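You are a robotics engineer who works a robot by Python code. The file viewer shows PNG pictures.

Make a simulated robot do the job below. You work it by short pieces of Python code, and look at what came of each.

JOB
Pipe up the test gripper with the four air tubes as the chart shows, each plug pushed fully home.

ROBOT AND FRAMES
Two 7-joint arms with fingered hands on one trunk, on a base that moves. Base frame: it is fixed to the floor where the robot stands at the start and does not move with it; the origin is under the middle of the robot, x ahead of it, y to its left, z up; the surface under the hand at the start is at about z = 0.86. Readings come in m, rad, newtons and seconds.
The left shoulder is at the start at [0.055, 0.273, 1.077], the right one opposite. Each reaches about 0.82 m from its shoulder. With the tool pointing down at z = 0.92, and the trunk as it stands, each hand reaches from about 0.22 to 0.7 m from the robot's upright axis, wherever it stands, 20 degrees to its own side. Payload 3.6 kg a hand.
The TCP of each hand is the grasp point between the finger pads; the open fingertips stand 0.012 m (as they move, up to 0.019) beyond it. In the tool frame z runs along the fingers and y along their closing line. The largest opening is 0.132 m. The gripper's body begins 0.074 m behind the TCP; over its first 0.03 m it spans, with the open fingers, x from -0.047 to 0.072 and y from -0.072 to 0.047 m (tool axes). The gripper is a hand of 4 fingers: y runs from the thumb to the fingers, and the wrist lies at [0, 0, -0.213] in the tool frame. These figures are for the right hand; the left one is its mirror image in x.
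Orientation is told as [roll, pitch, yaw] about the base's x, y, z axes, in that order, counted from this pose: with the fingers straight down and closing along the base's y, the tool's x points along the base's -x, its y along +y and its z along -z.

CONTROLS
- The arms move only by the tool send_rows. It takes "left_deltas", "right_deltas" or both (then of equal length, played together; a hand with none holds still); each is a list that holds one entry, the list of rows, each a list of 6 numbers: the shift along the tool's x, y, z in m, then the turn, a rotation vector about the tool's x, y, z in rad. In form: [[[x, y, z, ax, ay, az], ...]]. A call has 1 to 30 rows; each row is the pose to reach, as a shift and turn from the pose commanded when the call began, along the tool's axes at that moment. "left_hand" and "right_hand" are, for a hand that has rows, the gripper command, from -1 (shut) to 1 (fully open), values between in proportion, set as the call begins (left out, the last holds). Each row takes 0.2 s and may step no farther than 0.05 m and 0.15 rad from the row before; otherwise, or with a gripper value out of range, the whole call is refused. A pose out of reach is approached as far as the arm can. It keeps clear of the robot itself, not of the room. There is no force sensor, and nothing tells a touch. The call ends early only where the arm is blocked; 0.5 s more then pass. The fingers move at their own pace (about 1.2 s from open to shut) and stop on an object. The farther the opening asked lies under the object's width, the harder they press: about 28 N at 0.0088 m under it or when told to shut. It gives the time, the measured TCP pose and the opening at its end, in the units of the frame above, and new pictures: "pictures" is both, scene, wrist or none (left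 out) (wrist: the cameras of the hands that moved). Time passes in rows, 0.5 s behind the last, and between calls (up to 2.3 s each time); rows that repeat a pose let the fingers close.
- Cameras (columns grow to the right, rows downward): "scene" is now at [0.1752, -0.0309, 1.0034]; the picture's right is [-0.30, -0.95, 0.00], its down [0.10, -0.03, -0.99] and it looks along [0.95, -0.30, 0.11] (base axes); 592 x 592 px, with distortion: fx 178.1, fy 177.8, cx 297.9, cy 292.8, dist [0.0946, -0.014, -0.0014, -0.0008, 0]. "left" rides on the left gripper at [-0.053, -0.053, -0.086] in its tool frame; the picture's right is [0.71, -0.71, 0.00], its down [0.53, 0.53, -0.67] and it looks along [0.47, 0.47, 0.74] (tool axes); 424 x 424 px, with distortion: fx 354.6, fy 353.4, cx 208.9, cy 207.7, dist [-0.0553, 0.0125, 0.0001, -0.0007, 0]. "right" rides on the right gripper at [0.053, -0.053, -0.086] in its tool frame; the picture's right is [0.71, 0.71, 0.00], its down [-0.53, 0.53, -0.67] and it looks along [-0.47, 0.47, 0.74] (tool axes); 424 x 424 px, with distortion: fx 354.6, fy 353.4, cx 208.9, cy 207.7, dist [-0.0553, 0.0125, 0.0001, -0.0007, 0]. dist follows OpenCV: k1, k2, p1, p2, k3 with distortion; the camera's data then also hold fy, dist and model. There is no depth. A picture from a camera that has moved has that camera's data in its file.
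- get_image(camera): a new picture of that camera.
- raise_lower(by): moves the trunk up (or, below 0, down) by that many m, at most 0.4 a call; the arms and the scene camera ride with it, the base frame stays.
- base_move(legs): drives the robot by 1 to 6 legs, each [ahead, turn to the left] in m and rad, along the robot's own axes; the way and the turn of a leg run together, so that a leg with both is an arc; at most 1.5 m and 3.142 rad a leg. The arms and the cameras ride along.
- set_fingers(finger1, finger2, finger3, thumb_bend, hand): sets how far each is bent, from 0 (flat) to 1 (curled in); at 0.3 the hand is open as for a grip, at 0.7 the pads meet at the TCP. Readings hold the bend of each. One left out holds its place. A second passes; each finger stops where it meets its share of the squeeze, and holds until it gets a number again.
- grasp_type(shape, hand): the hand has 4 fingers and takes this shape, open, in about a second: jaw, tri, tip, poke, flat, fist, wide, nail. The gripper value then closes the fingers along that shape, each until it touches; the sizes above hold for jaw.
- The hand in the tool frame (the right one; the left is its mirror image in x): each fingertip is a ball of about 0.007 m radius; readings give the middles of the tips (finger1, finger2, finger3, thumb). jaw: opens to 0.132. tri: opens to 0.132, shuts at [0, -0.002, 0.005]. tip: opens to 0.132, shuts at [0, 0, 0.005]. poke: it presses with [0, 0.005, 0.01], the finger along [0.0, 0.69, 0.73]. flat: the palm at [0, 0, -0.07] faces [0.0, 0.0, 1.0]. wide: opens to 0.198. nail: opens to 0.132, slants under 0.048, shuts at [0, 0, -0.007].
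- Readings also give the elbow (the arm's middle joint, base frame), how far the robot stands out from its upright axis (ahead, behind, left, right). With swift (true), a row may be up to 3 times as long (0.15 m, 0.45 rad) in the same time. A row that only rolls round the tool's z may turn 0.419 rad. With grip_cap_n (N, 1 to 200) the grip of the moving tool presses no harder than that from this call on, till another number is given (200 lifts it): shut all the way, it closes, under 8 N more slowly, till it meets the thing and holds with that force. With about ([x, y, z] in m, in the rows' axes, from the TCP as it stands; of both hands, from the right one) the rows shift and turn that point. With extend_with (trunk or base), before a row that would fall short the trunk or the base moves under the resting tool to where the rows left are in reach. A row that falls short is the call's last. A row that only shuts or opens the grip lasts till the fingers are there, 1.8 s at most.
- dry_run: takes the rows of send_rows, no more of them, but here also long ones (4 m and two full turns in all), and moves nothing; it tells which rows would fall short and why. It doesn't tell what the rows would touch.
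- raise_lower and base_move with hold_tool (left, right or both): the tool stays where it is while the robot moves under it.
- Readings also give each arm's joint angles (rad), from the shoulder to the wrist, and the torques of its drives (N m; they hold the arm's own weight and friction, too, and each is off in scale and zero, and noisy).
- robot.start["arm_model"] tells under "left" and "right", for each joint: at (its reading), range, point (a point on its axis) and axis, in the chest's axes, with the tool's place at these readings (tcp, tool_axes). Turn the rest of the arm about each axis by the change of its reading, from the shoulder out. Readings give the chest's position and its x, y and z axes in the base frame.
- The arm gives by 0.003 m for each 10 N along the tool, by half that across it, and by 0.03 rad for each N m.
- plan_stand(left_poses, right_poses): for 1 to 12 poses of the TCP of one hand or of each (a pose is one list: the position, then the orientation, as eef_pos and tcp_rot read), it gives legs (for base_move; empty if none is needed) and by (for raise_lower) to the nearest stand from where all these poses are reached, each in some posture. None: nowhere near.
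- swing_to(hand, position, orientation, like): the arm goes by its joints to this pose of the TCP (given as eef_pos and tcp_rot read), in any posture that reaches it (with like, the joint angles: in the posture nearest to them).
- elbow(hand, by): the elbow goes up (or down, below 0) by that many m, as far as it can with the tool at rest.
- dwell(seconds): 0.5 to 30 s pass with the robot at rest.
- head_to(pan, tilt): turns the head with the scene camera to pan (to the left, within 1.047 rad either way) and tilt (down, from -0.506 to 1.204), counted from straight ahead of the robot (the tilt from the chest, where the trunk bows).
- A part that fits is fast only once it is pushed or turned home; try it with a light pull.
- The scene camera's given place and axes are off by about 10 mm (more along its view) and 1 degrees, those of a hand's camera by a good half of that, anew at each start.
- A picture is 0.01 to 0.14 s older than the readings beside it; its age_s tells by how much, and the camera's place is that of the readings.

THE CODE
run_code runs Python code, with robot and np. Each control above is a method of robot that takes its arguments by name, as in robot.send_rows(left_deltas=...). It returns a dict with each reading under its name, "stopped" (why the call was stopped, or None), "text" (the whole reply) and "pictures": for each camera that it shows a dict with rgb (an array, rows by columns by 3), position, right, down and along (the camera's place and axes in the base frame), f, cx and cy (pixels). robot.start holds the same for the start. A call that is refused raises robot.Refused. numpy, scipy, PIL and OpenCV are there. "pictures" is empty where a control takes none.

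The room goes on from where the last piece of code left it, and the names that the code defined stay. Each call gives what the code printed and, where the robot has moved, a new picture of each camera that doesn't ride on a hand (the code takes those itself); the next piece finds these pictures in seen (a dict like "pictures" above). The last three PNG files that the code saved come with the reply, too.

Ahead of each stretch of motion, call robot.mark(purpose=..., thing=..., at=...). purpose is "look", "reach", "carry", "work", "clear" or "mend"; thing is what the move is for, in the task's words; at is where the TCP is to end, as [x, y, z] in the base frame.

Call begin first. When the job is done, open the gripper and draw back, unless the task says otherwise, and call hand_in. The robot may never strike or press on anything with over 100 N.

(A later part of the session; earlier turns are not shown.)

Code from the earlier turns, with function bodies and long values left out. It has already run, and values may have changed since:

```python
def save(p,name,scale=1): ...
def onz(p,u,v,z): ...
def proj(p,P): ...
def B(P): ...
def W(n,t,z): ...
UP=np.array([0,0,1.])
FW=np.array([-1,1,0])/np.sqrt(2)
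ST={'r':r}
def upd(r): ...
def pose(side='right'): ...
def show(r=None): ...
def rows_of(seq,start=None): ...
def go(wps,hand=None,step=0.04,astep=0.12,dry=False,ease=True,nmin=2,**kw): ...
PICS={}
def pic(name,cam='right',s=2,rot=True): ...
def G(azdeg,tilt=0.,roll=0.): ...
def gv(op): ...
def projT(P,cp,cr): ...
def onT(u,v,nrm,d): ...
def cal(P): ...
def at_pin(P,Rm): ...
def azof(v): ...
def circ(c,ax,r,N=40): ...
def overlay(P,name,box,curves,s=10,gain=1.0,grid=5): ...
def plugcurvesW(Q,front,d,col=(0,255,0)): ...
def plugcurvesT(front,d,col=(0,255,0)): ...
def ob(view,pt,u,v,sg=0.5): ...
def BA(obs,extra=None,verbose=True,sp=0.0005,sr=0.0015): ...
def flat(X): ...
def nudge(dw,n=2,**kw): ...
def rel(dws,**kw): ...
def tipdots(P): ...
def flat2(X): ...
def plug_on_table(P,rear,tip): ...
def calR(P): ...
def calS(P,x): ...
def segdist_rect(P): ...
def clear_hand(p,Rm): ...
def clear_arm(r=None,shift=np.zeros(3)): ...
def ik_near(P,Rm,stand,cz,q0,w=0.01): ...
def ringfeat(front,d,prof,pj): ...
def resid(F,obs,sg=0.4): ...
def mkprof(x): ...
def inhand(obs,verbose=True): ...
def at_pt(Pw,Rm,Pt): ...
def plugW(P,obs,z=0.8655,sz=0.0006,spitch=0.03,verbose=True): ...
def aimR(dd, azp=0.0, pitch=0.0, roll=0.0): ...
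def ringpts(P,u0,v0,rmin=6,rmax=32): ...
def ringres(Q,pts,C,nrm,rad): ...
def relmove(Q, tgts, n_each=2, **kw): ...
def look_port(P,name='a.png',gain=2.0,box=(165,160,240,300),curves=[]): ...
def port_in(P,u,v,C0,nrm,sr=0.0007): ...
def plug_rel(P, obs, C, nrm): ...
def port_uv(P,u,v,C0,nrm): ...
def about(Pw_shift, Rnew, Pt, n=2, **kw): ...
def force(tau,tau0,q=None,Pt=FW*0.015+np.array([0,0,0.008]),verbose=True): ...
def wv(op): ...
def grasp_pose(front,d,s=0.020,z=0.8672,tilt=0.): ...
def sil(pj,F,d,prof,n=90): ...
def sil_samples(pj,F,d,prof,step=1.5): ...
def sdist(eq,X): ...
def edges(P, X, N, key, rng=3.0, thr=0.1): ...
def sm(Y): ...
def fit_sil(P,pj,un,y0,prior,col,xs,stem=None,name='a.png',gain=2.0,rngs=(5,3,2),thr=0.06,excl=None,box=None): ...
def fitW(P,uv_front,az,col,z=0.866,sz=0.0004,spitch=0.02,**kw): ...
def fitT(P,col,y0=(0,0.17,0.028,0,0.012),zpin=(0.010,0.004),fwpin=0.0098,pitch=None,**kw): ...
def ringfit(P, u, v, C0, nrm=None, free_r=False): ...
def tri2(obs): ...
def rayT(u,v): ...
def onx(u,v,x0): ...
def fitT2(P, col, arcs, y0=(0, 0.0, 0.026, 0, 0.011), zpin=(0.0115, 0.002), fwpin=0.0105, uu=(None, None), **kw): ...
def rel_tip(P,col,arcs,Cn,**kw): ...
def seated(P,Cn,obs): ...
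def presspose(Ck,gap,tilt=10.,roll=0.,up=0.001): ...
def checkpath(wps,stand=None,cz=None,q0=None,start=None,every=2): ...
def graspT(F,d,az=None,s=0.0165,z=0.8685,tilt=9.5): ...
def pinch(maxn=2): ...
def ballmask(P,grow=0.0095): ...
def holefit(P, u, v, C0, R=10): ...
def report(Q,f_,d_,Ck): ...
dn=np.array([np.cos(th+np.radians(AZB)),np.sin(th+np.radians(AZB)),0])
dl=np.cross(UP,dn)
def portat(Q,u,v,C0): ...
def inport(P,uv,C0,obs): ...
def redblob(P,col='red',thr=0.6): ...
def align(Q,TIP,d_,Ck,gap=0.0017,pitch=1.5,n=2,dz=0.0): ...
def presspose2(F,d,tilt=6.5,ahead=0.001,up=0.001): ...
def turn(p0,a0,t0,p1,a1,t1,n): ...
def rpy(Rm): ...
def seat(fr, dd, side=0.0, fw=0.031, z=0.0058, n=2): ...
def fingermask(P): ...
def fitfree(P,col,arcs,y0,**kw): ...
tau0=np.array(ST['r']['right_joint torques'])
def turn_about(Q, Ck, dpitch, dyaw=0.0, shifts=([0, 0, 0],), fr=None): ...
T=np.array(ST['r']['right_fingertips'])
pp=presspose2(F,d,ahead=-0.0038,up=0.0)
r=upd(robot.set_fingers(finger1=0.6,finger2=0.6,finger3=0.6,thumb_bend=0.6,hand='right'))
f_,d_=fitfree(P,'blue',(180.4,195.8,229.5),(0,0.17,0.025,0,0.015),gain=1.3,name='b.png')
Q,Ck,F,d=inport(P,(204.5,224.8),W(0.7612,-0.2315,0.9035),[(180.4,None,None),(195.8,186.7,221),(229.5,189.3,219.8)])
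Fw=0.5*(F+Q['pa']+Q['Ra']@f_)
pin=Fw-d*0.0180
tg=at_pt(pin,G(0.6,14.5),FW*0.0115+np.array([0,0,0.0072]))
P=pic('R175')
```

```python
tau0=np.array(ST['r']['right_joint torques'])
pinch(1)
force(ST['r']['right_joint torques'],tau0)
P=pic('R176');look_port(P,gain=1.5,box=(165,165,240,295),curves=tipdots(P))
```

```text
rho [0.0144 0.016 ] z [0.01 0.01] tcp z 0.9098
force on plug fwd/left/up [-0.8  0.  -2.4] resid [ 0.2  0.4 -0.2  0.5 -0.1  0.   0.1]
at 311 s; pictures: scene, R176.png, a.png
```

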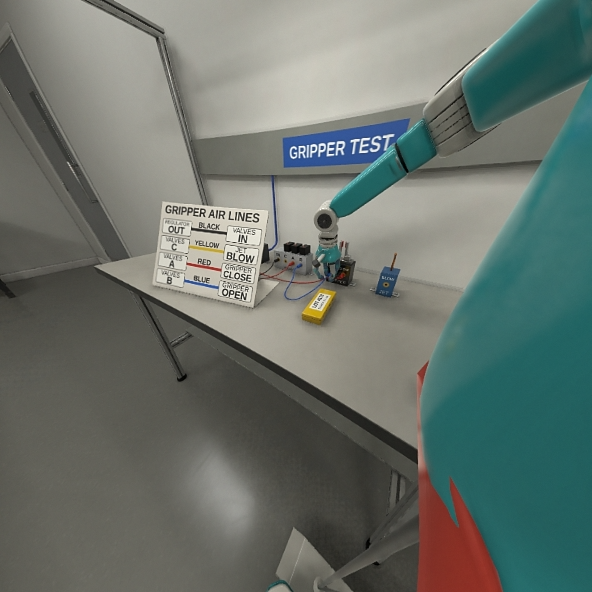

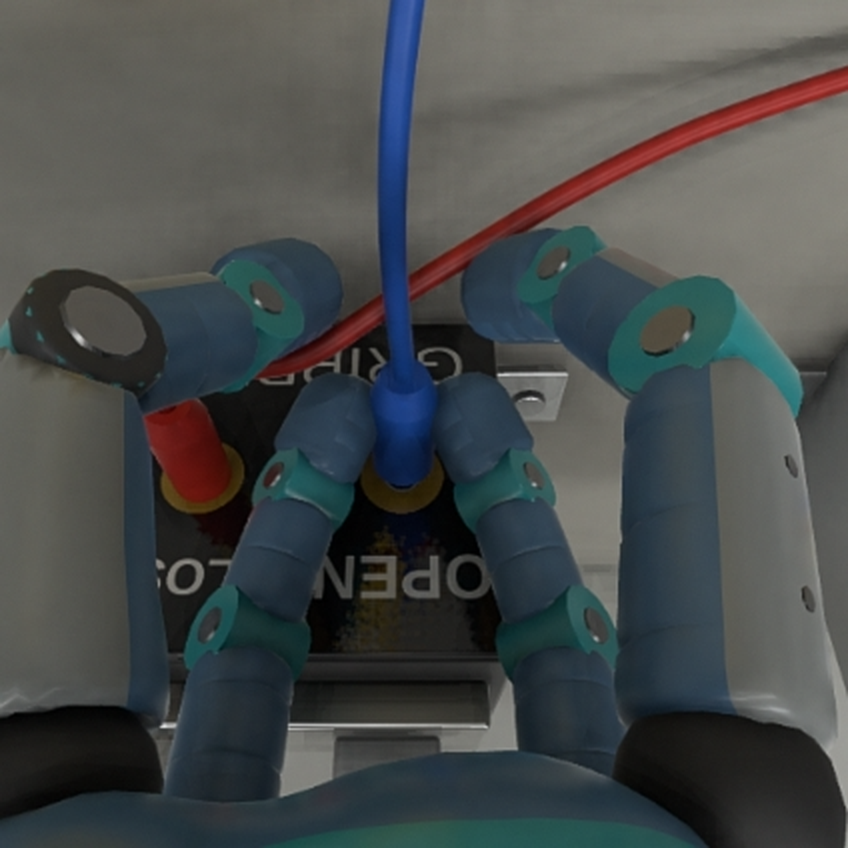

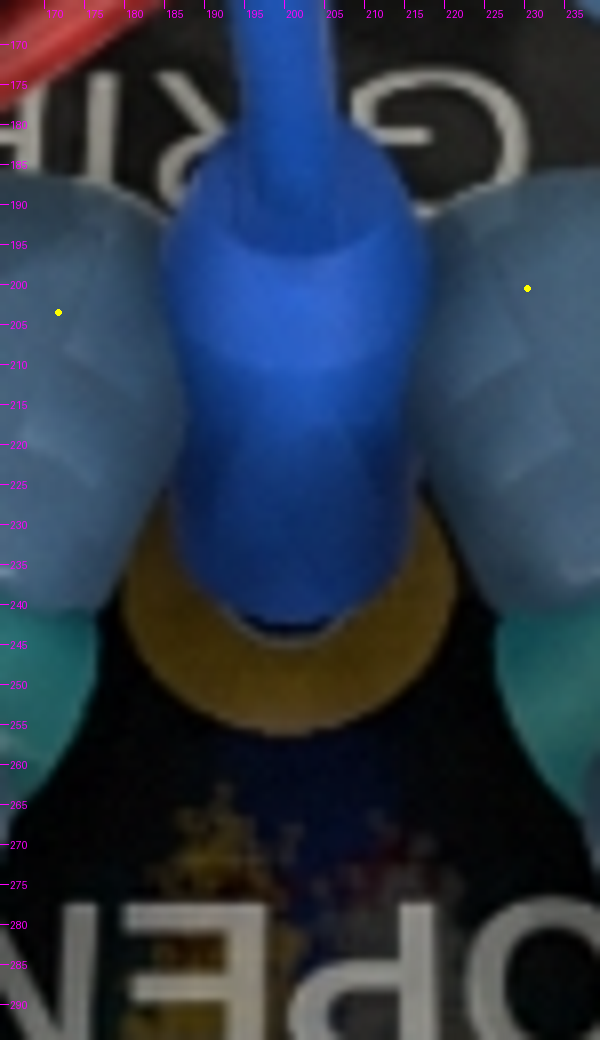

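```python
robot.mark(purpose='work',thing='press the blue plug home in gripper OPEN',at=[float(x) for x in pose()[0]+dn*0.007+UP*0.001])
r=rel([(dn*f+dl*l+UP*u)*1e-3 for f,l,u in [(1.0,-0.7,1.6),(4.5,-1.0,2.0),(9,-1.4,2.3),(14,-2.0,2.5)]])
force(r['right_joint torques'],tau0)
P=pic('R177');look_port(P,gain=1.6,box=(165,160,240,290))
T=np.array(ST['r']['right_fingertips']);print(np.hypot(T[1:3,0],T[1:3,1]))
```

```text
t 311.8 stopped None | tcp B [ 0.7274 -0.2327  0.9103] az 0.8 tilt 13.4 roll 0.2 gap 0.0182
  q [0.77, 1.45, -1.391, 1.3, 1.473, -0.93, 0.894] elbow [ 0.6392 -0.4705  1.2849] base [ 0.0624 -0.6098] -0.16 chest z 1.3002
force on plug fwd/left/up [14.3 -0.6 -1.2] resid [-0.4 -0.   0.2 -0.1  0.  -0.  -0. ]
[0.0142 0.0144]
at 312 s; pictures: scene, R177.png, a.png
```

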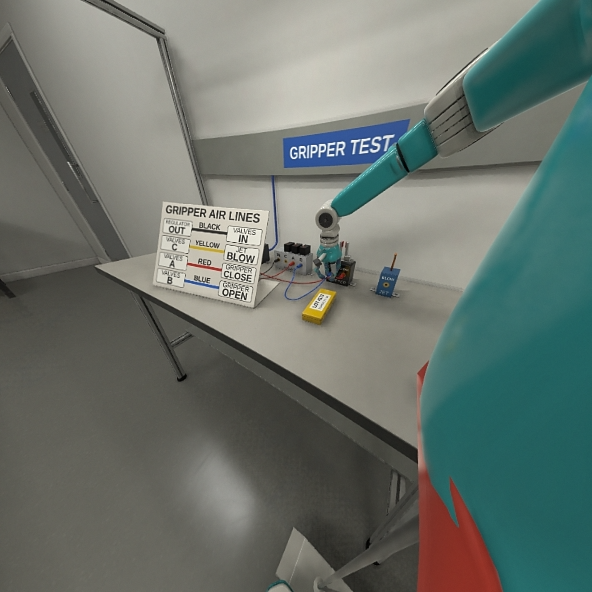

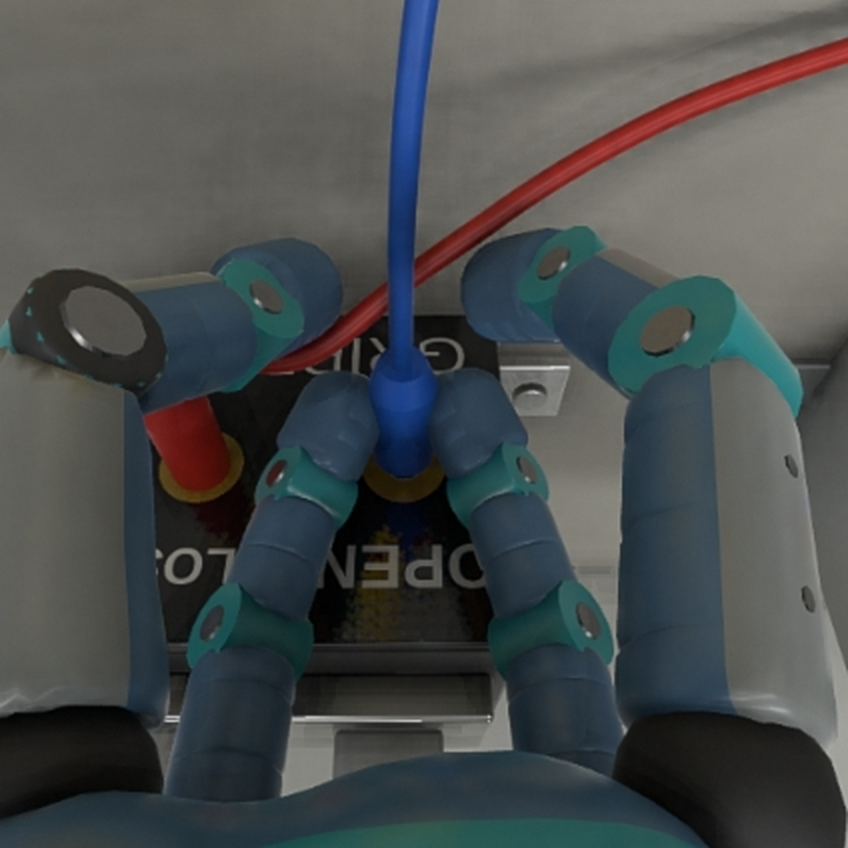

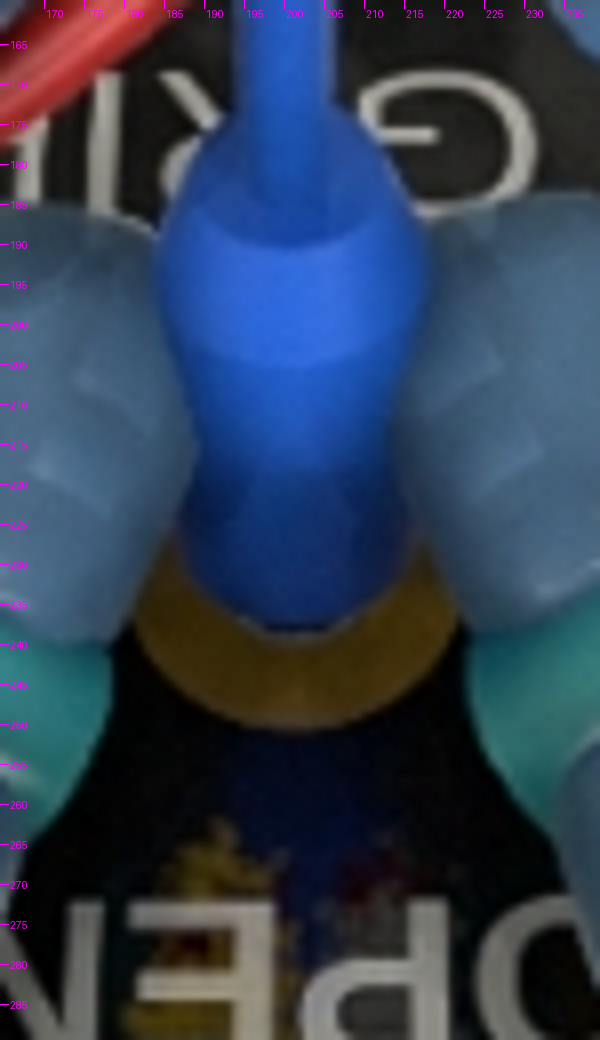

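```python
f_,d_=fitfree(P,'blue',(190.5,205.4,237.7),(0,0.2,0.026,0,0.012),gain=1.3)
Q,Ck,F,d=inport(P,(201.5,231.9),W(0.7612,-0.2315,0.9035),[(190.5,None,None),(205.4,183.7,218.3),(237.7,None,None)])
TIP=report(Q,f_,d_,Ck)
```

```text
edge pts 29 rms px 0.22 mean 0.02 sd [0.0077 0.0129 0.0012 0.0001 0.0011]
yaw -0.4 level at 10.9 front fw/side/z [ 0.0253 -0.0005  0.0125]
gap mm 5.5 +- 0.7 off left/up mm [-0.    0.14] yaw(left) -0.2 pitch(up) 2.4 chi2 2.5
port [ 0.7612 -0.2322  0.9036] front in hand fw/side/z [ 0.0262 -0.0006  0.0136] tcp to face 0.0341
tcp [ 0.7271 -0.2322  0.9107] port [ 0.7612 -0.2322  0.9036] | tip-port fwd/left/up mm [6.4 0.  1.3] plug yaw 0.6 pitch 2.5
at 312 s; pictures: a.png
```

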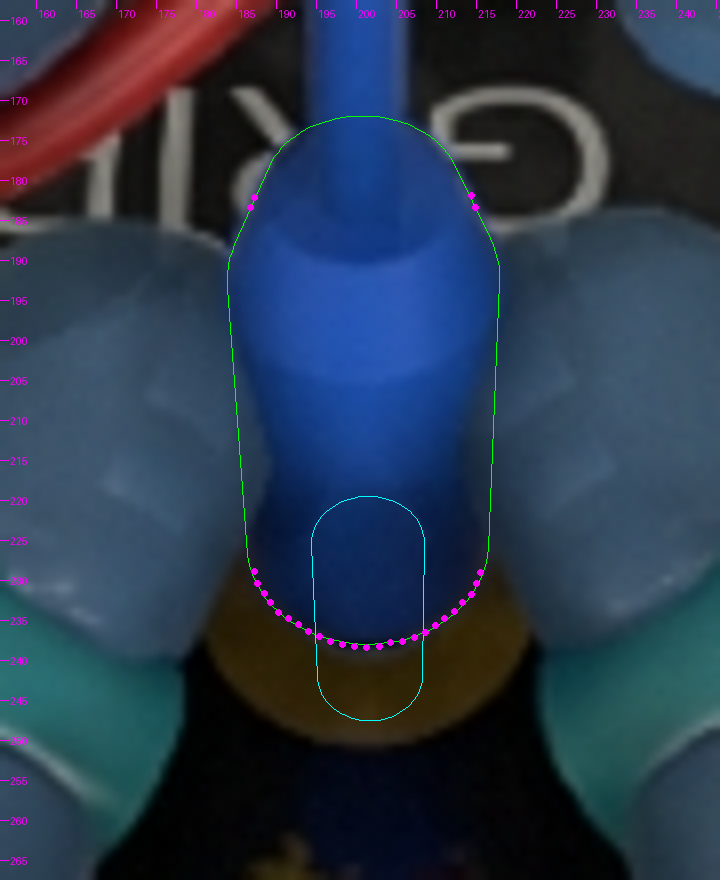

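```python
r=rel([(dn*f+dl*l+UP*u)*1e-3 for f,l,u in [(0,0,1.6),(3,-0.3,1.8),(7,-0.7,2.0)]])
force(r['right_joint torques'],tau0)
P=pic('R178');look_port(P,gain=1.6,box=(165,160,240,290))
T=np.array(ST['r']['right_fingertips']);print(np.hypot(T[1:3,0],T[1:3,1]))
```

```text
t 312.7 stopped None | tcp B [ 0.7322 -0.2319  0.912 ] az 1.1 tilt 13.2 roll 0.1 gap 0.0182
  q [0.766, 1.449, -1.384, 1.274, 1.496, -0.932, 0.859] elbow [ 0.6393 -0.4669  1.2837] base [ 0.0624 -0.6098] -0.16 chest z 1.3002
force on plug fwd/left/up [17.1 -0.4  0.8] resid [-0.1  0.1  0.  -0.2  0.1  0.   0. ]
[0.0142 0.0144]
at 313 s; pictures: scene, R178.png, a.png
```

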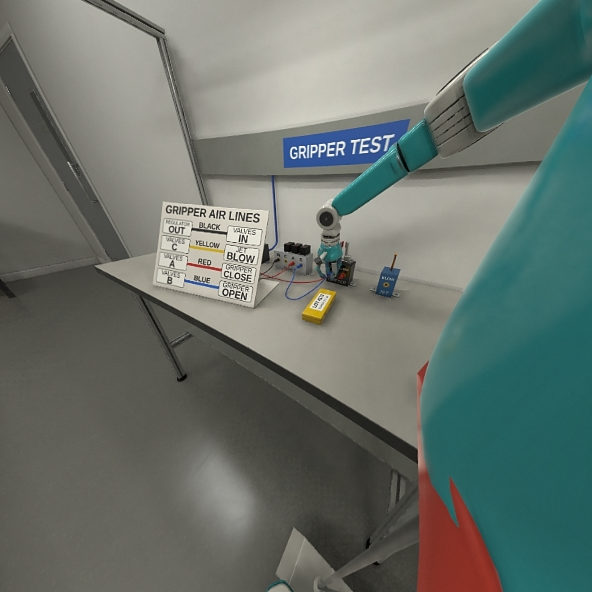

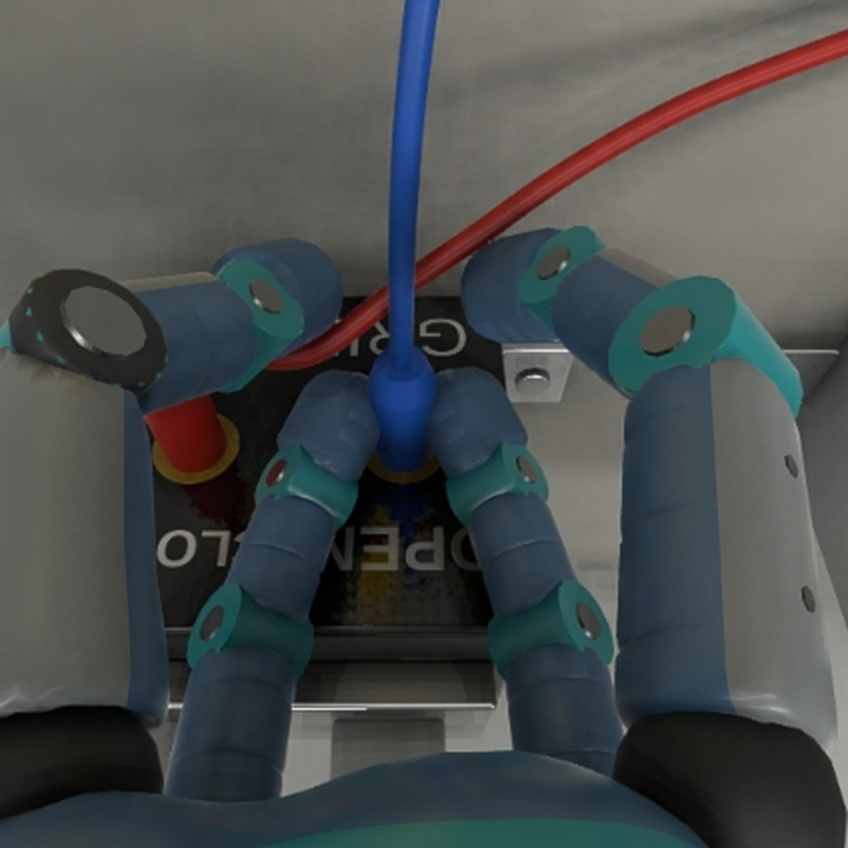

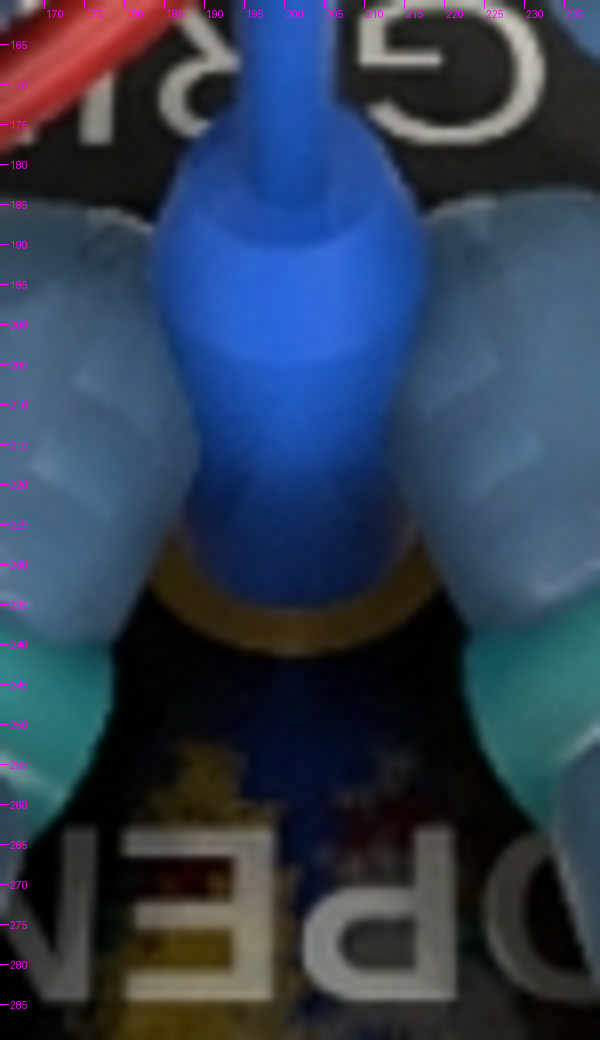

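```python
robot.mark(purpose='work',thing='light pull on the blue plug in gripper OPEN',at=[float(x) for x in pose()[0]-dn*0.003])
r=rel([(dn*f+dl*l+UP*u)*1e-3 for f,l,u in [(1.5,0,0),(-5,0.7,-0.5),(-11,1.5,-1.2),(-16,2.2,-1.8)]])
force(r['right_joint torques'],tau0)
P=pic('R179');look_port(P,gain=1.6,box=(165,160,240,290))
```

```text
t 313.8 stopped None | tcp B [ 0.729  -0.232   0.9122] az 0.7 tilt 14.3 roll 0.2 gap 0.0182
  q [0.77, 1.456, -1.386, 1.314, 1.447, -0.939, 0.92] elbow [ 0.6392 -0.4684  1.2874] base [ 0.0624 -0.6098] -0.16 chest z 1.3013
force on plug fwd/left/up [-3.5 -2.7 -0.6] resid [ 0.4  0.4 -0.3  0.4 -0.1  0.   0.1]
at 314 s; pictures: scene, R179.png, a.png
```

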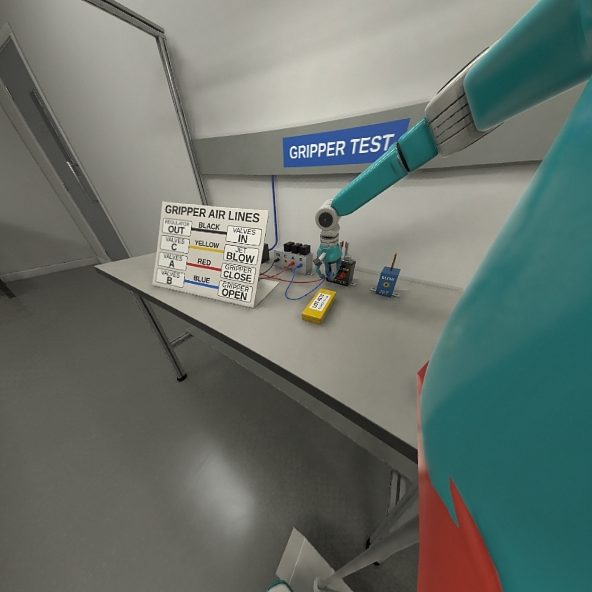

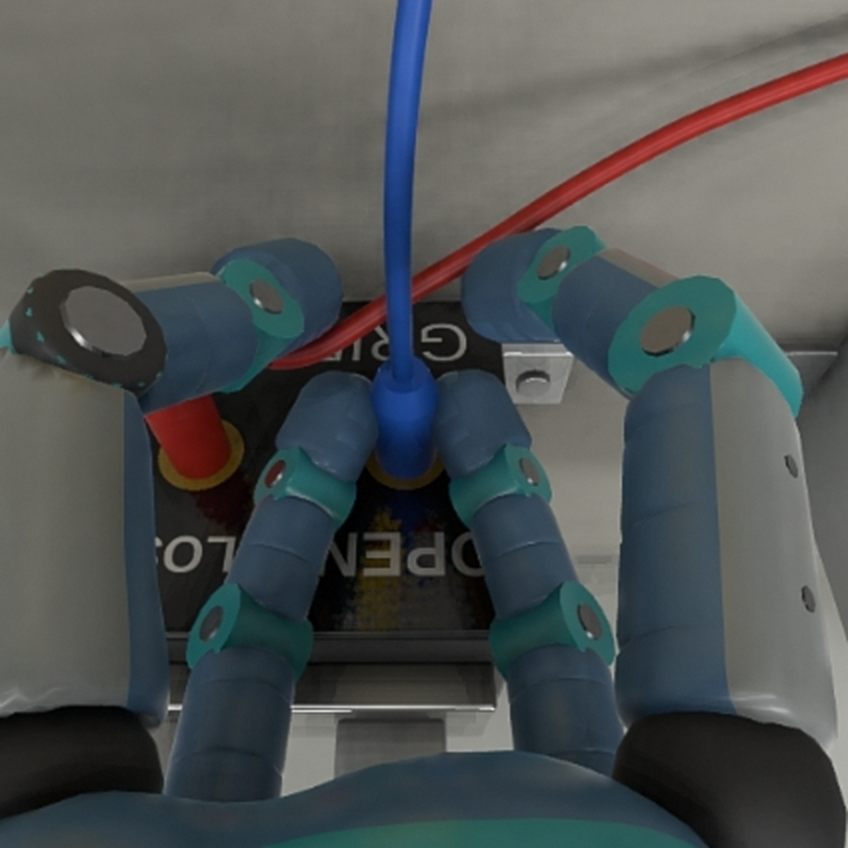

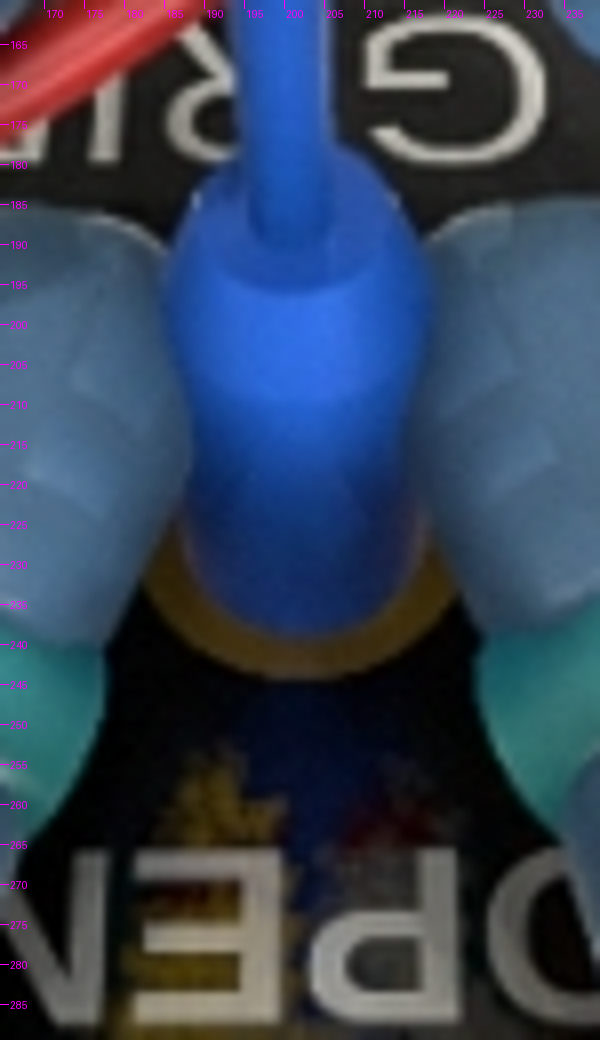

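```python
Y1,e1=fitW(PICS['R145'],(172,340),50,'yellow',gain=1.2,rngs=(5,3,2),name='a.png',box=(125,305,200,370))
Y2,e2=fitW(PICS['R147'],(109,267),50,'yellow',gain=1.2,rngs=(5,3,2),name='b.png',box=(60,205,150,290))
for k in ['R113','R84','R149','R163']: s_=PICS[k]['stand'];print(k,B([s_[0],s_[1],0])[:2])
Qk=cal(PICS['R147'])
print([B(onz(Qk,u/2,v/2,0.8625))[:2].round(3).tolist() for u,v in [(215,447),(100,390),(2,328)]],[B(onz(Qk,u/2,v/2,0.8625))[:2].round(3).tolist() for u,v in [(150,500),(80,465),(2,423)]])
Qk=cal(PICS['R159'])
print([B(onz(Qk,u/2,v/2,0.8625))[:2].round(3).tolist() for u,v in [(530,628),(400,660),(270,685)]],[B(onz(Qk,u/2,v/2,0.8625))[:2].round(3).tolist() for u,v in [(538,652),(400,685),(260,715)]])
save(PICS['S3'],'c.png',2)
```

```text
edge pts 49 rms px 0.29 mean -0.23 sd [0.0039 0.0008 0.0013 0.0467 0.0302]
front [ 0.7977 -0.6936  0.8646] az 41.6 pitch -1.5
edge pts 59 rms px 0.21 mean -0.18 sd [0.0007 0.0004 0.0005 0.034  0.0208]
front [ 0.8264 -0.72    0.8658] az 43.6 pitch -0.2
R113 [ 0.0656 -0.2646]
R84 [ 0.0635 -0.367 ]
R149 [ 0.0653 -0.4674]
R163 [ 0.0624 -0.6098]
[[0.782, -0.713], [0.757, -0.744], [0.733, -0.766]] [[0.81, -0.742], [0.792, -0.762], [0.771, -0.781]]
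[[0.777, -0.722], [0.706, -0.784], [0.62, -0.845]] [[0.793, -0.759], [0.712, -0.832], [0.611, -0.918]]
at 314 s; pictures: a.png, b.png, c.png
```

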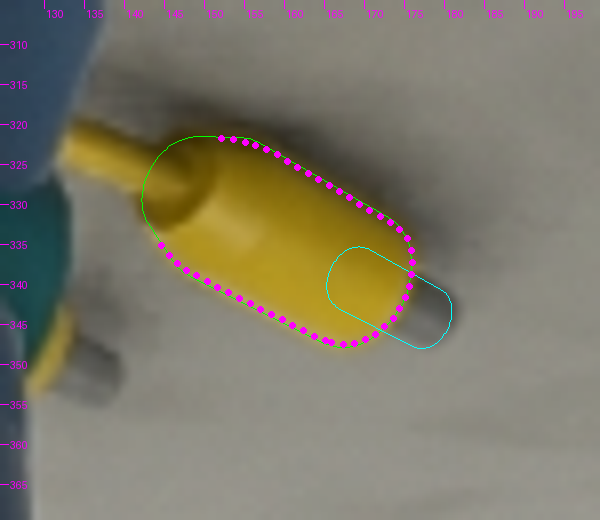

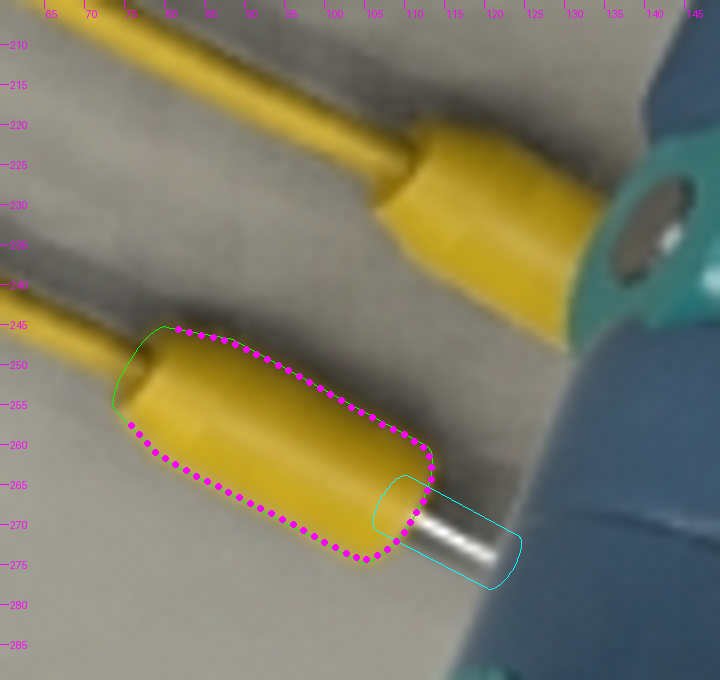

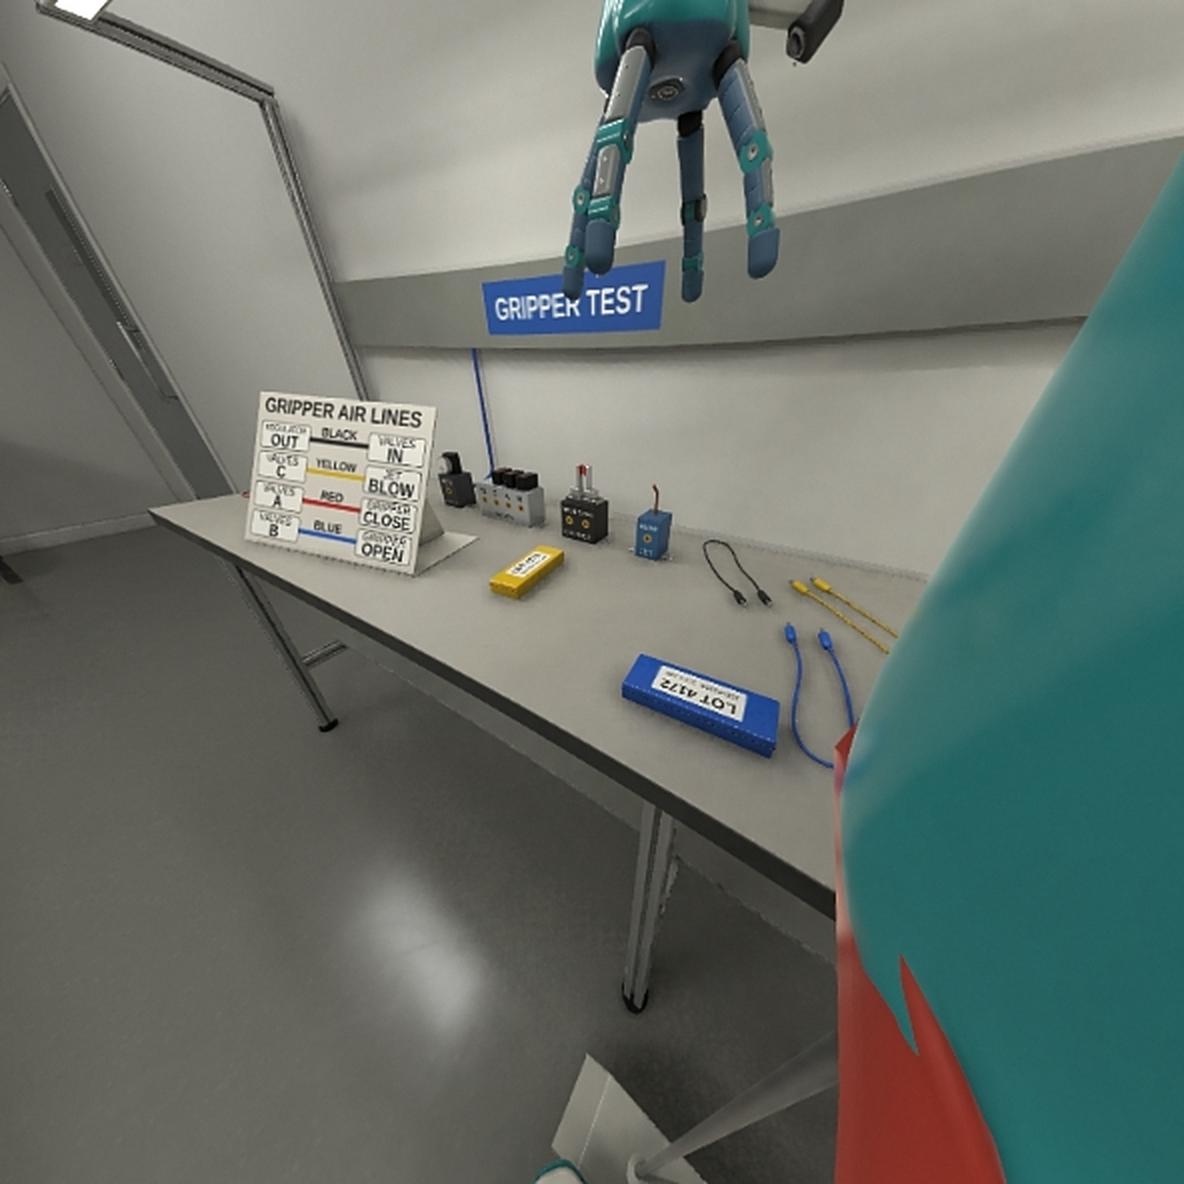

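```python
p,Rm=pose()
wps=[(p-dn*0.008+UP*0.014,G(0,13)),(W(0.70,-0.245,0.95),G(4,9)),(W(0.685,-0.32,0.962),G(18,8)),(W(0.695,-0.44,0.962),G(40,8))]
q=checkpath(wps,every=3)
st=np.array(ST['r']['robot x, y, heading']);st2=st.copy();st2[:2]+=-0.255*np.array([np.cos(st[2]),np.sin(st[2])])
g1=graspT(W(0.80,-0.694,0.866),e2,z=0.8672,s=0.0175,tilt=8);g2=graspT(Y2,e2,z=0.8672,s=0.0175,tilt=8)
s0=(W(0.695,-0.695,0.962),G(40,8))
print('--')
w2=[(g1[0]+UP*0.05,g1[1]),g1,(g1[0]+UP*0.04,g1[1]),(W(0.71,-0.58,0.93),G(15,3)),(W(0.70,-0.45,0.92),G(2,2)),(W(0.735,-0.425,0.912),G(0,14)),(W(0.70,-0.45,0.95),G(5,8)),(g2[0]+UP*0.05,g2[1]),g2]
q=checkpath(w2,stand=list(st2),q0=q,start=s0,every=3)
```

```text
[ 0.723 -0.232  0.924] az 0 wrist 0.126 forearm 0.139 err 0.0 q [ 0.78  1.47 -1.38  1.33  1.47 -0.96  0.92] elbow [ 0.64 -0.47  1.29]
[ 0.688 -0.279  0.959] az 11 f1 0.155 forearm 0.19 err 0.0001 q [ 0.74  1.7  -1.37  1.66  1.53 -0.9   0.8 ] elbow [ 0.65 -0.52  1.34]
[ 0.686 -0.359  0.962] az 25 f1 0.246 forearm 0.275 err 0.0001 q [ 0.63  1.91 -1.45  1.89  1.5  -0.67  0.59] elbow [ 0.65 -0.57  1.39]
[ 0.693 -0.431  0.962] az 38 palm 0.334 forearm 0.352 err 0.0002 q [ 0.53  2.06 -1.57  2.    1.5  -0.43  0.3 ] elbow [ 0.64 -0.59  1.42]
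[ 0.695 -0.44   0.962] az 40 palm 0.344 forearm 0.362 err 0.0001 q [ 0.52  2.07 -1.59  2.    1.51 -0.4   0.25] elbow [ 0.63 -0.6   1.42]
--
[ 0.715 -0.7    0.96 ] az 41 palm 0.602 forearm 0.621 err 0.0006 q [ 0.52  2.06 -1.62  1.93  1.66 -0.38  0.07] elbow [ 0.63 -0.85  1.42]
[ 0.777 -0.715  0.915] az 44 wrist 0.634 forearm 0.646 err 0.0005 q [ 0.51  1.9  -1.75  1.6   2.26 -0.3  -0.62] elbow [ 0.65 -0.83  1.38]
[ 0.777 -0.715  0.911] az 43 wrist 0.633 forearm 0.646 err 0.0003 q [ 0.49  1.88 -1.73  1.59  2.28 -0.3  -0.63] elbow [ 0.65 -0.83  1.37]
[ 0.74  -0.651  0.927] az 27 f1 0.546 forearm 0.567 err 0.0005 q [ 0.64  1.86 -1.65  1.65  1.86 -0.52  0.12] elbow [ 0.65 -0.82  1.37]
[ 0.705 -0.556  0.93 ] az 13 f1 0.425 forearm 0.461 err 0.0001 q [ 0.8   1.68 -1.57  1.52  1.78 -0.78  0.52] elbow [ 0.65 -0.77  1.34]
[ 0.698 -0.464  0.922] az 4 f1 0.326 forearm 0.368 err 0.0002 q [ 0.91  1.41 -1.53  1.17  1.83 -0.95  0.59] elbow [ 0.63 -0.7   1.29]
[ 0.731 -0.427  0.916] az 1 f1 0.304 forearm 0.33 err 0.0001 q [ 0.98  1.27 -1.6   0.97  1.68 -0.95  0.71] elbow [ 0.61 -0.66  1.27]
[ 0.708 -0.476  0.95 ] az 10 f1 0.345 forearm 0.384 err 0.0001 q [ 0.97  1.52 -1.59  1.35  1.69 -0.92  0.65] elbow [ 0.63 -0.72  1.32]
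[ 0.742 -0.574  0.946] az 21 f1 0.462 forearm 0.491 err 0.0001 q [ 0.83  1.76 -1.65  1.55  1.73 -0.7   0.37] elbow [ 0.65 -0.78  1.36]
[ 0.782 -0.682  0.937] az 32 f1 0.593 forearm 0.61 err 0.0006 q [ 0.66  1.91 -1.77  1.59  2.04 -0.44 -0.19] elbow [ 0.65 -0.83  1.38]
[ 0.804 -0.741  0.923] az 42 wrist 0.664 forearm 0.676 err 0.0008 q [ 0.55  1.91 -1.86  1.52  2.6  -0.33 -0.96] elbow [ 0.65 -0.83  1.38]
[ 0.804 -0.741  0.871] az 44 wrist 0.666 forearm 0.679 err 0.0002 q [ 0.41  1.75 -1.79  1.4   2.82 -0.27 -1.17] elbow [ 0.66 -0.82  1.34]
at 314 s; pictures: none, as the robot has not moved
```

```python
print([j['range'] for j in robot.start['arm_model']['right']['joints']] if 'joints' in robot.start['arm_model']['right'] else robot.start['arm_model']['right'].keys())
q=checkpath(wps[:3]+[(W(0.695,-0.41,0.962),G(40,8))],every=30)
st2=st.copy();st2[:2]+=-0.285*np.array([np.cos(st[2]),np.sin(st[2])])
w2=[(g1[0]+UP*0.05,g1[1]),g1,(g1[0]+UP*0.04,g1[1]),(W(0.71,-0.58,0.93),G(15,3)),(W(0.70,-0.45,0.92),G(2,2)),(W(0.73,-0.425,0.915),G(0,0)),(W(0.745,-0.425,0.912),G(0,14)),(W(0.70,-0.45,0.95),G(5,8)),(g2[0]+UP*0.05,g2[1]),g2]
q=checkpath(w2,stand=list(st2),q0=q,start=s0,every=2)
```

```text
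dict_keys(['at', 'range', 'point', 'axis', 'slides', 'tcp', 'tool_axes'])
[ 0.723 -0.232  0.924] az 0 wrist 0.126 forearm 0.139 err 0.0 q [ 0.78  1.47 -1.38  1.33  1.47 -0.96  0.92] elbow [ 0.64 -0.47  1.29]
[ 0.695 -0.41   0.962] az 40 palm 0.315 forearm 0.333 err 0.0001 q [ 0.55  2.02 -1.54  1.96  1.54 -0.48  0.25] elbow [ 0.64 -0.59  1.41]
[ 0.715 -0.7    0.96 ] az 41 palm 0.602 forearm 0.621 err 0.0004 q [ 0.55  2.01 -1.57  1.88  1.66 -0.46  0.1 ] elbow [ 0.64 -0.87  1.41]
[ 0.771 -0.714  0.935] az 43 palm 0.63 forearm 0.644 err 0.0007 q [ 0.52  1.92 -1.64  1.63  2.06 -0.4  -0.4 ] elbow [ 0.65 -0.86  1.39]
[ 0.777 -0.715  0.88 ] az 44 wrist 0.634 forearm 0.647 err 0.0002 q [ 0.45  1.76 -1.65  1.48  2.17 -0.32 -0.51] elbow [ 0.65 -0.84  1.34]
[ 0.777 -0.715  0.911] az 43 wrist 0.633 forearm 0.646 err 0.0001 q [ 0.48  1.85 -1.64  1.55  2.14 -0.37 -0.49] elbow [ 0.65 -0.85  1.37]
[ 0.758 -0.683  0.923] az 32 f1 0.59 forearm 0.605 err 0.0005 q [ 0.57  1.84 -1.61  1.59  1.95 -0.5  -0.08] elbow [ 0.65 -0.84  1.37]
[ 0.724 -0.619  0.929] az 22 f1 0.502 forearm 0.53 err 0.0002 q [ 0.71  1.75 -1.56  1.57  1.79 -0.69  0.31] elbow [ 0.65 -0.82  1.35]
[ 0.706 -0.558  0.93 ] az 13 f1 0.427 forearm 0.463 err 0.0001 q [ 0.82  1.61 -1.53  1.43  1.79 -0.84  0.5 ] elbow [ 0.65 -0.78  1.33]
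[ 0.698 -0.495  0.925] az 7 f1 0.358 forearm 0.399 err 0.0002 q [ 0.9   1.43 -1.51  1.19  1.81 -0.95  0.55] elbow [ 0.63 -0.73  1.3 ]
[ 0.702 -0.446  0.919] az 2 f1 0.309 forearm 0.351 err 0.0004 q [ 0.94  1.23 -1.48  0.85  1.87 -1.06  0.5 ] elbow [ 0.6  -0.69  1.26]
[ 0.738 -0.424  0.913] az 0 f1 0.303 forearm 0.335 err 0.0007 q [ 0.97  0.96 -1.45  0.28  1.91 -1.14  0.24] elbow [ 0.55 -0.64  1.22]
[ 0.734 -0.43   0.921] az 2 f1 0.308 forearm 0.335 err 0.0005 q [ 0.99  1.16 -1.56  0.75  1.74 -1.01  0.57] elbow [ 0.59 -0.67  1.26]
[ 0.701 -0.455  0.95 ] az 7 f1 0.32 forearm 0.361 err 0.0001 q [ 1.02  1.36 -1.56  1.13  1.72 -1.01  0.64] elbow [ 0.62 -0.71  1.3 ]
[ 0.717 -0.502  0.949] az 14 f1 0.377 forearm 0.412 err 0.0001 q [ 0.96  1.51 -1.57  1.3   1.71 -0.92  0.53] elbow [ 0.63 -0.75  1.32]
[ 0.742 -0.572  0.946] az 21 f1 0.46 forearm 0.489 err 0.0001 q [ 0.85  1.68 -1.6   1.45  1.75 -0.77  0.36] elbow [ 0.65 -0.79  1.34]
[ 0.769 -0.647  0.941] az 28 f1 0.551 forearm 0.572 err 0.0003 q [ 0.73  1.82 -1.66  1.53  1.87 -0.59  0.07] elbow [ 0.65 -0.83  1.37]
[ 0.792 -0.71   0.933] az 35 wrist 0.628 forearm 0.64 err 0.0006 q [ 0.61  1.88 -1.72  1.53  2.14 -0.44 -0.36] elbow [ 0.65 -0.85  1.38]
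[ 0.804 -0.741  0.923] az 42 wrist 0.664 forearm 0.676 err 0.0006 q [ 0.51  1.88 -1.74  1.49  2.42 -0.38 -0.77] elbow [ 0.65 -0.86  1.37]
[ 0.804 -0.741  0.883] az 44 wrist 0.665 forearm 0.678 err 0.0002 q [ 0.44  1.76 -1.72  1.4   2.54 -0.33 -0.89] elbow [ 0.65 -0.84  1.34]
[ 0.804 -0.741  0.871] az 44 wrist 0.666 forearm 0.679 err 0.0001 q [ 0.42  1.73 -1.71  1.36  2.56 -0.32 -0.91] elbow [ 0.66 -0.84  1.33]
at 314 s; pictures: none, as the robot has not moved
```

```python
print(robot.start['arm_model']['right']['range'])
wps=wps[:3]+[(W(0.695,-0.405,0.962),G(40,8))]
robot.mark(purpose='clear',thing='blue plug in gripper OPEN',at=[float(x) for x in wps[-1][0]])
r=upd(robot.set_fingers(finger2=0.6,finger3=0.6,hand='right'));show();T=np.array(r['right_fingertips']);rho=np.hypot(T[1:3,0],T[1:3,1]);print(rho)
P=pic('R180',s=0);look_port(P,gain=1.6,box=(165,160,240,290))
if rho.min()>0.0185:
    p,Rm=pose()
    go([(p-dn*0.006+UP*0.016,G(0,13))]+wps[1:],step=0.03)
    P=pic('R181')
    robot.mark(purpose='reach',thing='first plug of the yellow tube',at=[float(x) for x in g1[0]])
    r=upd(robot.base_move(legs=[[-0.30,0.0]]));show()
    P=pic('R182');print(P['tips'])
```

```text
[[-1.15192, 2.96706], [-0.40143, 2.56563], [-2.56563, 2.56563], [0.03491, 2.51327], [-2.86234, 2.86234], [-2.00713, 2.00713], [-3.00197, 3.00197]]
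t 315.1 stopped None | tcp B [ 0.7274 -0.2327  0.9104] az 0.7 tilt 14.1 roll 0.1 gap 0.0179
  q [0.77, 1.454, -1.388, 1.316, 1.449, -0.941, 0.923] elbow [ 0.6412 -0.4688  1.2871] base [ 0.0624 -0.6098] -0.16 chest z 1.3013
[0.0242 0.0231]
t 317.4 stopped None | tcp B [ 0.6947 -0.405   0.9619] az 40.1 tilt 8.3 roll -0.0 gap 0.0179
  q [0.515, 2.018, -1.477, 1.963, 1.525, -0.497, 0.274] elbow [ 0.6402 -0.5866  1.4107] base [ 0.0624 -0.6098] -0.16 chest z 1.3013
t 320.0 stopped None | tcp B [ 0.6921 -0.704   0.9631] az 40.1 tilt 8.4 roll -0.2 gap 0.0179
  q [0.515, 2.019, -1.477, 1.963, 1.525, -0.497, 0.274] elbow [ 0.6413 -0.8873  1.4137] base [ 0.0622 -0.91  ] -0.16 chest z 1.3012
[[ 0.0238  0.0002  0.005 ]
 [ 0.0005  0.023   0.005 ]
 [-0.0228 -0.0002  0.005 ]
 [ 0.     -0.0232  0.0054]]
at 320 s; pictures: scene, a.png, R181.png, R182.png
```

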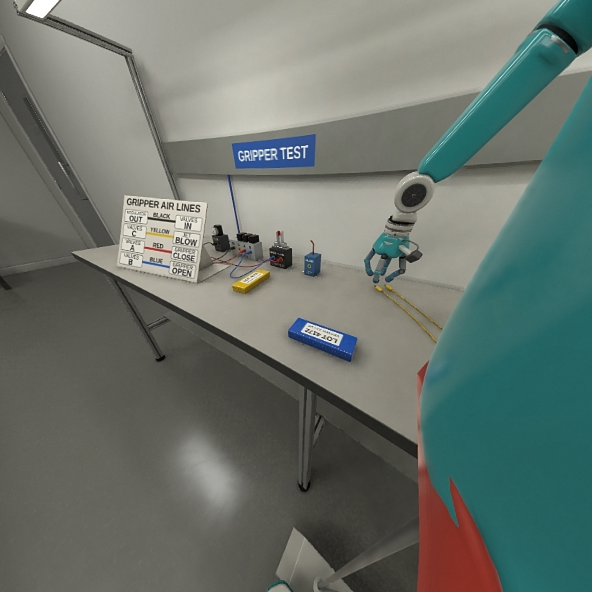

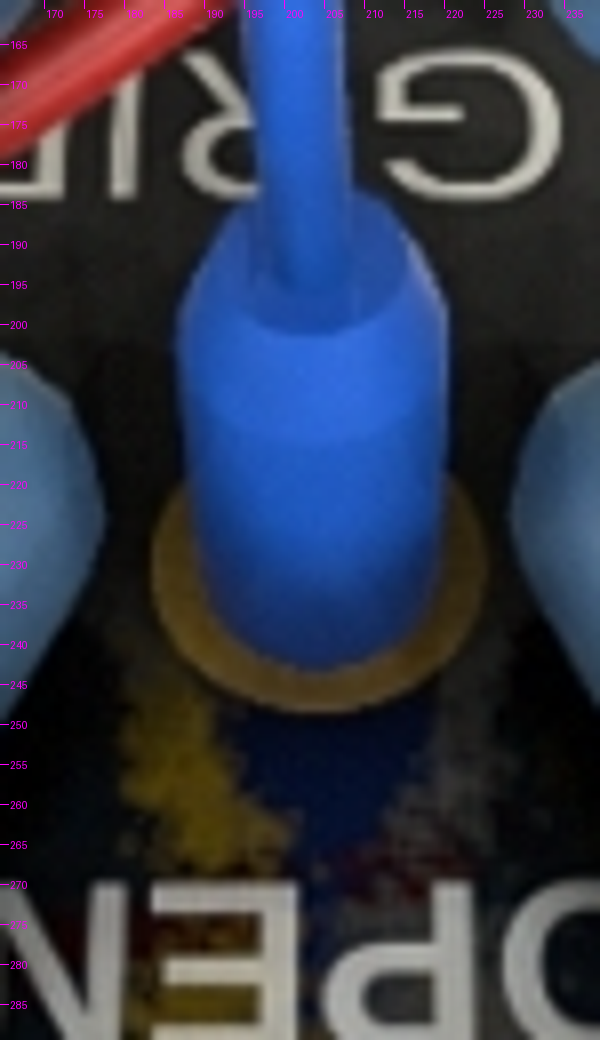

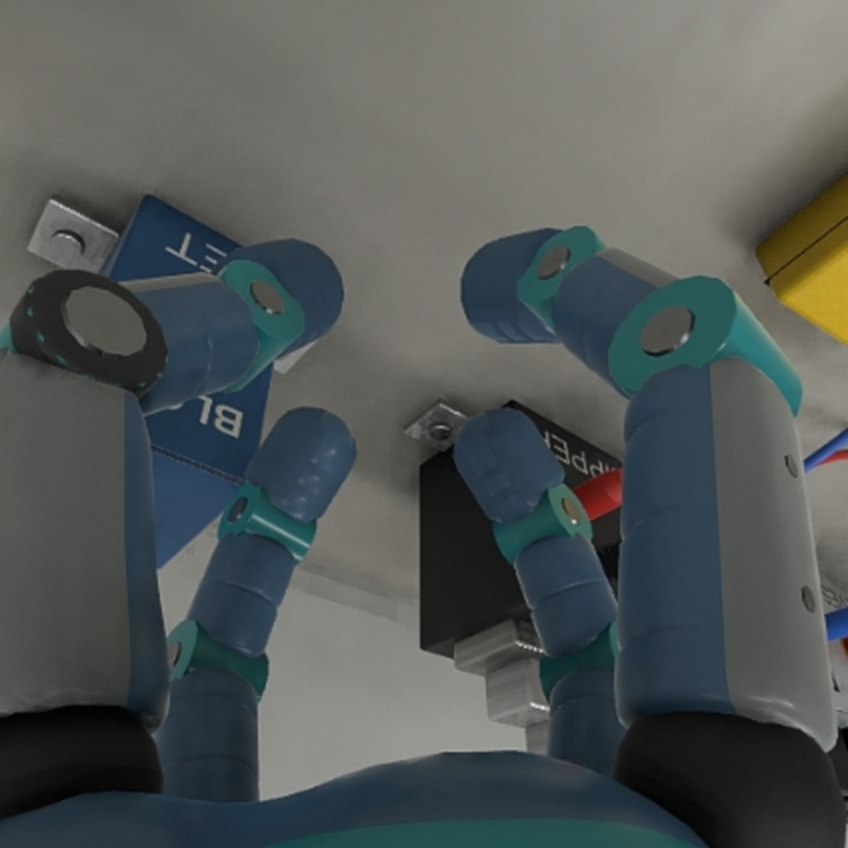

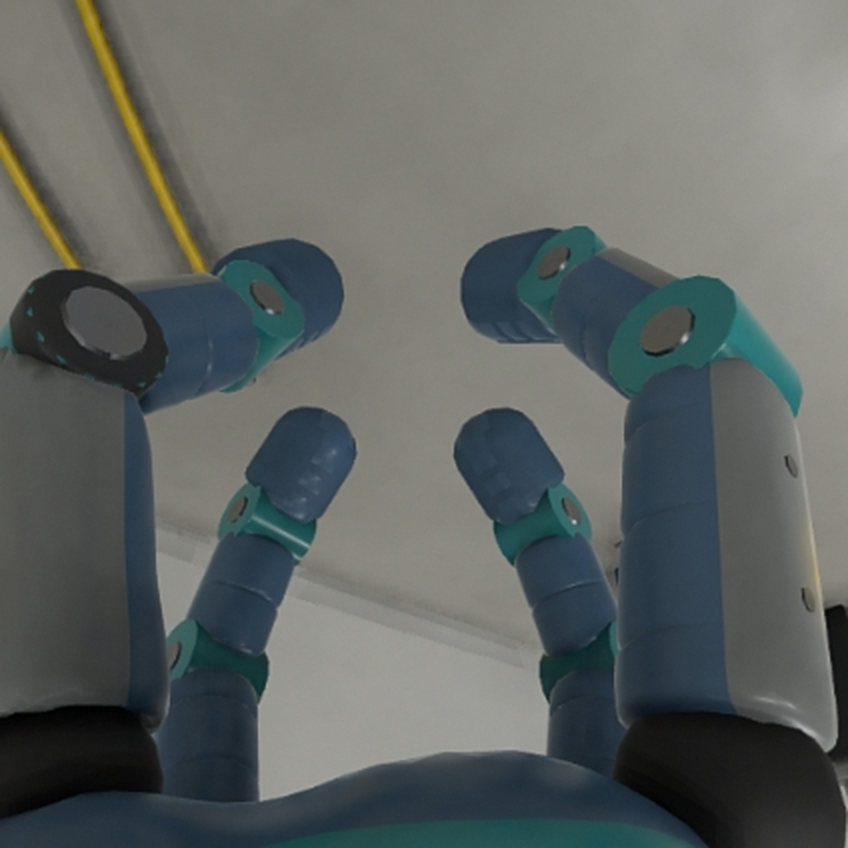

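```python
r=upd(robot.set_fingers(finger1=0.0,thumb_bend=0.0,hand='right'))
P=pic('R183');Q=cal(P);print(P['tips'])
Y1,e1=fitW(P,proj(Q,W(0.80,-0.694,0.866)[None])[0],43,'yellow',gain=1.2,rngs=(6,3,2),name='a.png')
Y2,e2=fitW(P,proj(Q,Y2[None])[0],43,'yellow',gain=1.2,rngs=(6,3,2),name='b.png')
```

```text
[[ 0.0772  0.0002  0.0026]
 [ 0.0005  0.023   0.005 ]
 [-0.0228 -0.0002  0.005 ]
 [-0.0004 -0.0911 -0.0063]]
edge pts 57 rms px 0.09 mean -0.03 sd [0.0005 0.0002 0.0004 0.0147 0.0186]
front [ 0.7991 -0.6923  0.866 ] az 44.1 pitch -0.1
edge pts 59 rms px 0.13 mean -0.07 sd [0.0005 0.0002 0.0004 0.0177 0.0188]
front [ 0.8262 -0.7207  0.8659] az 44.1 pitch -0.1
at 321 s; pictures: scene, R183.png, a.png, b.png
```

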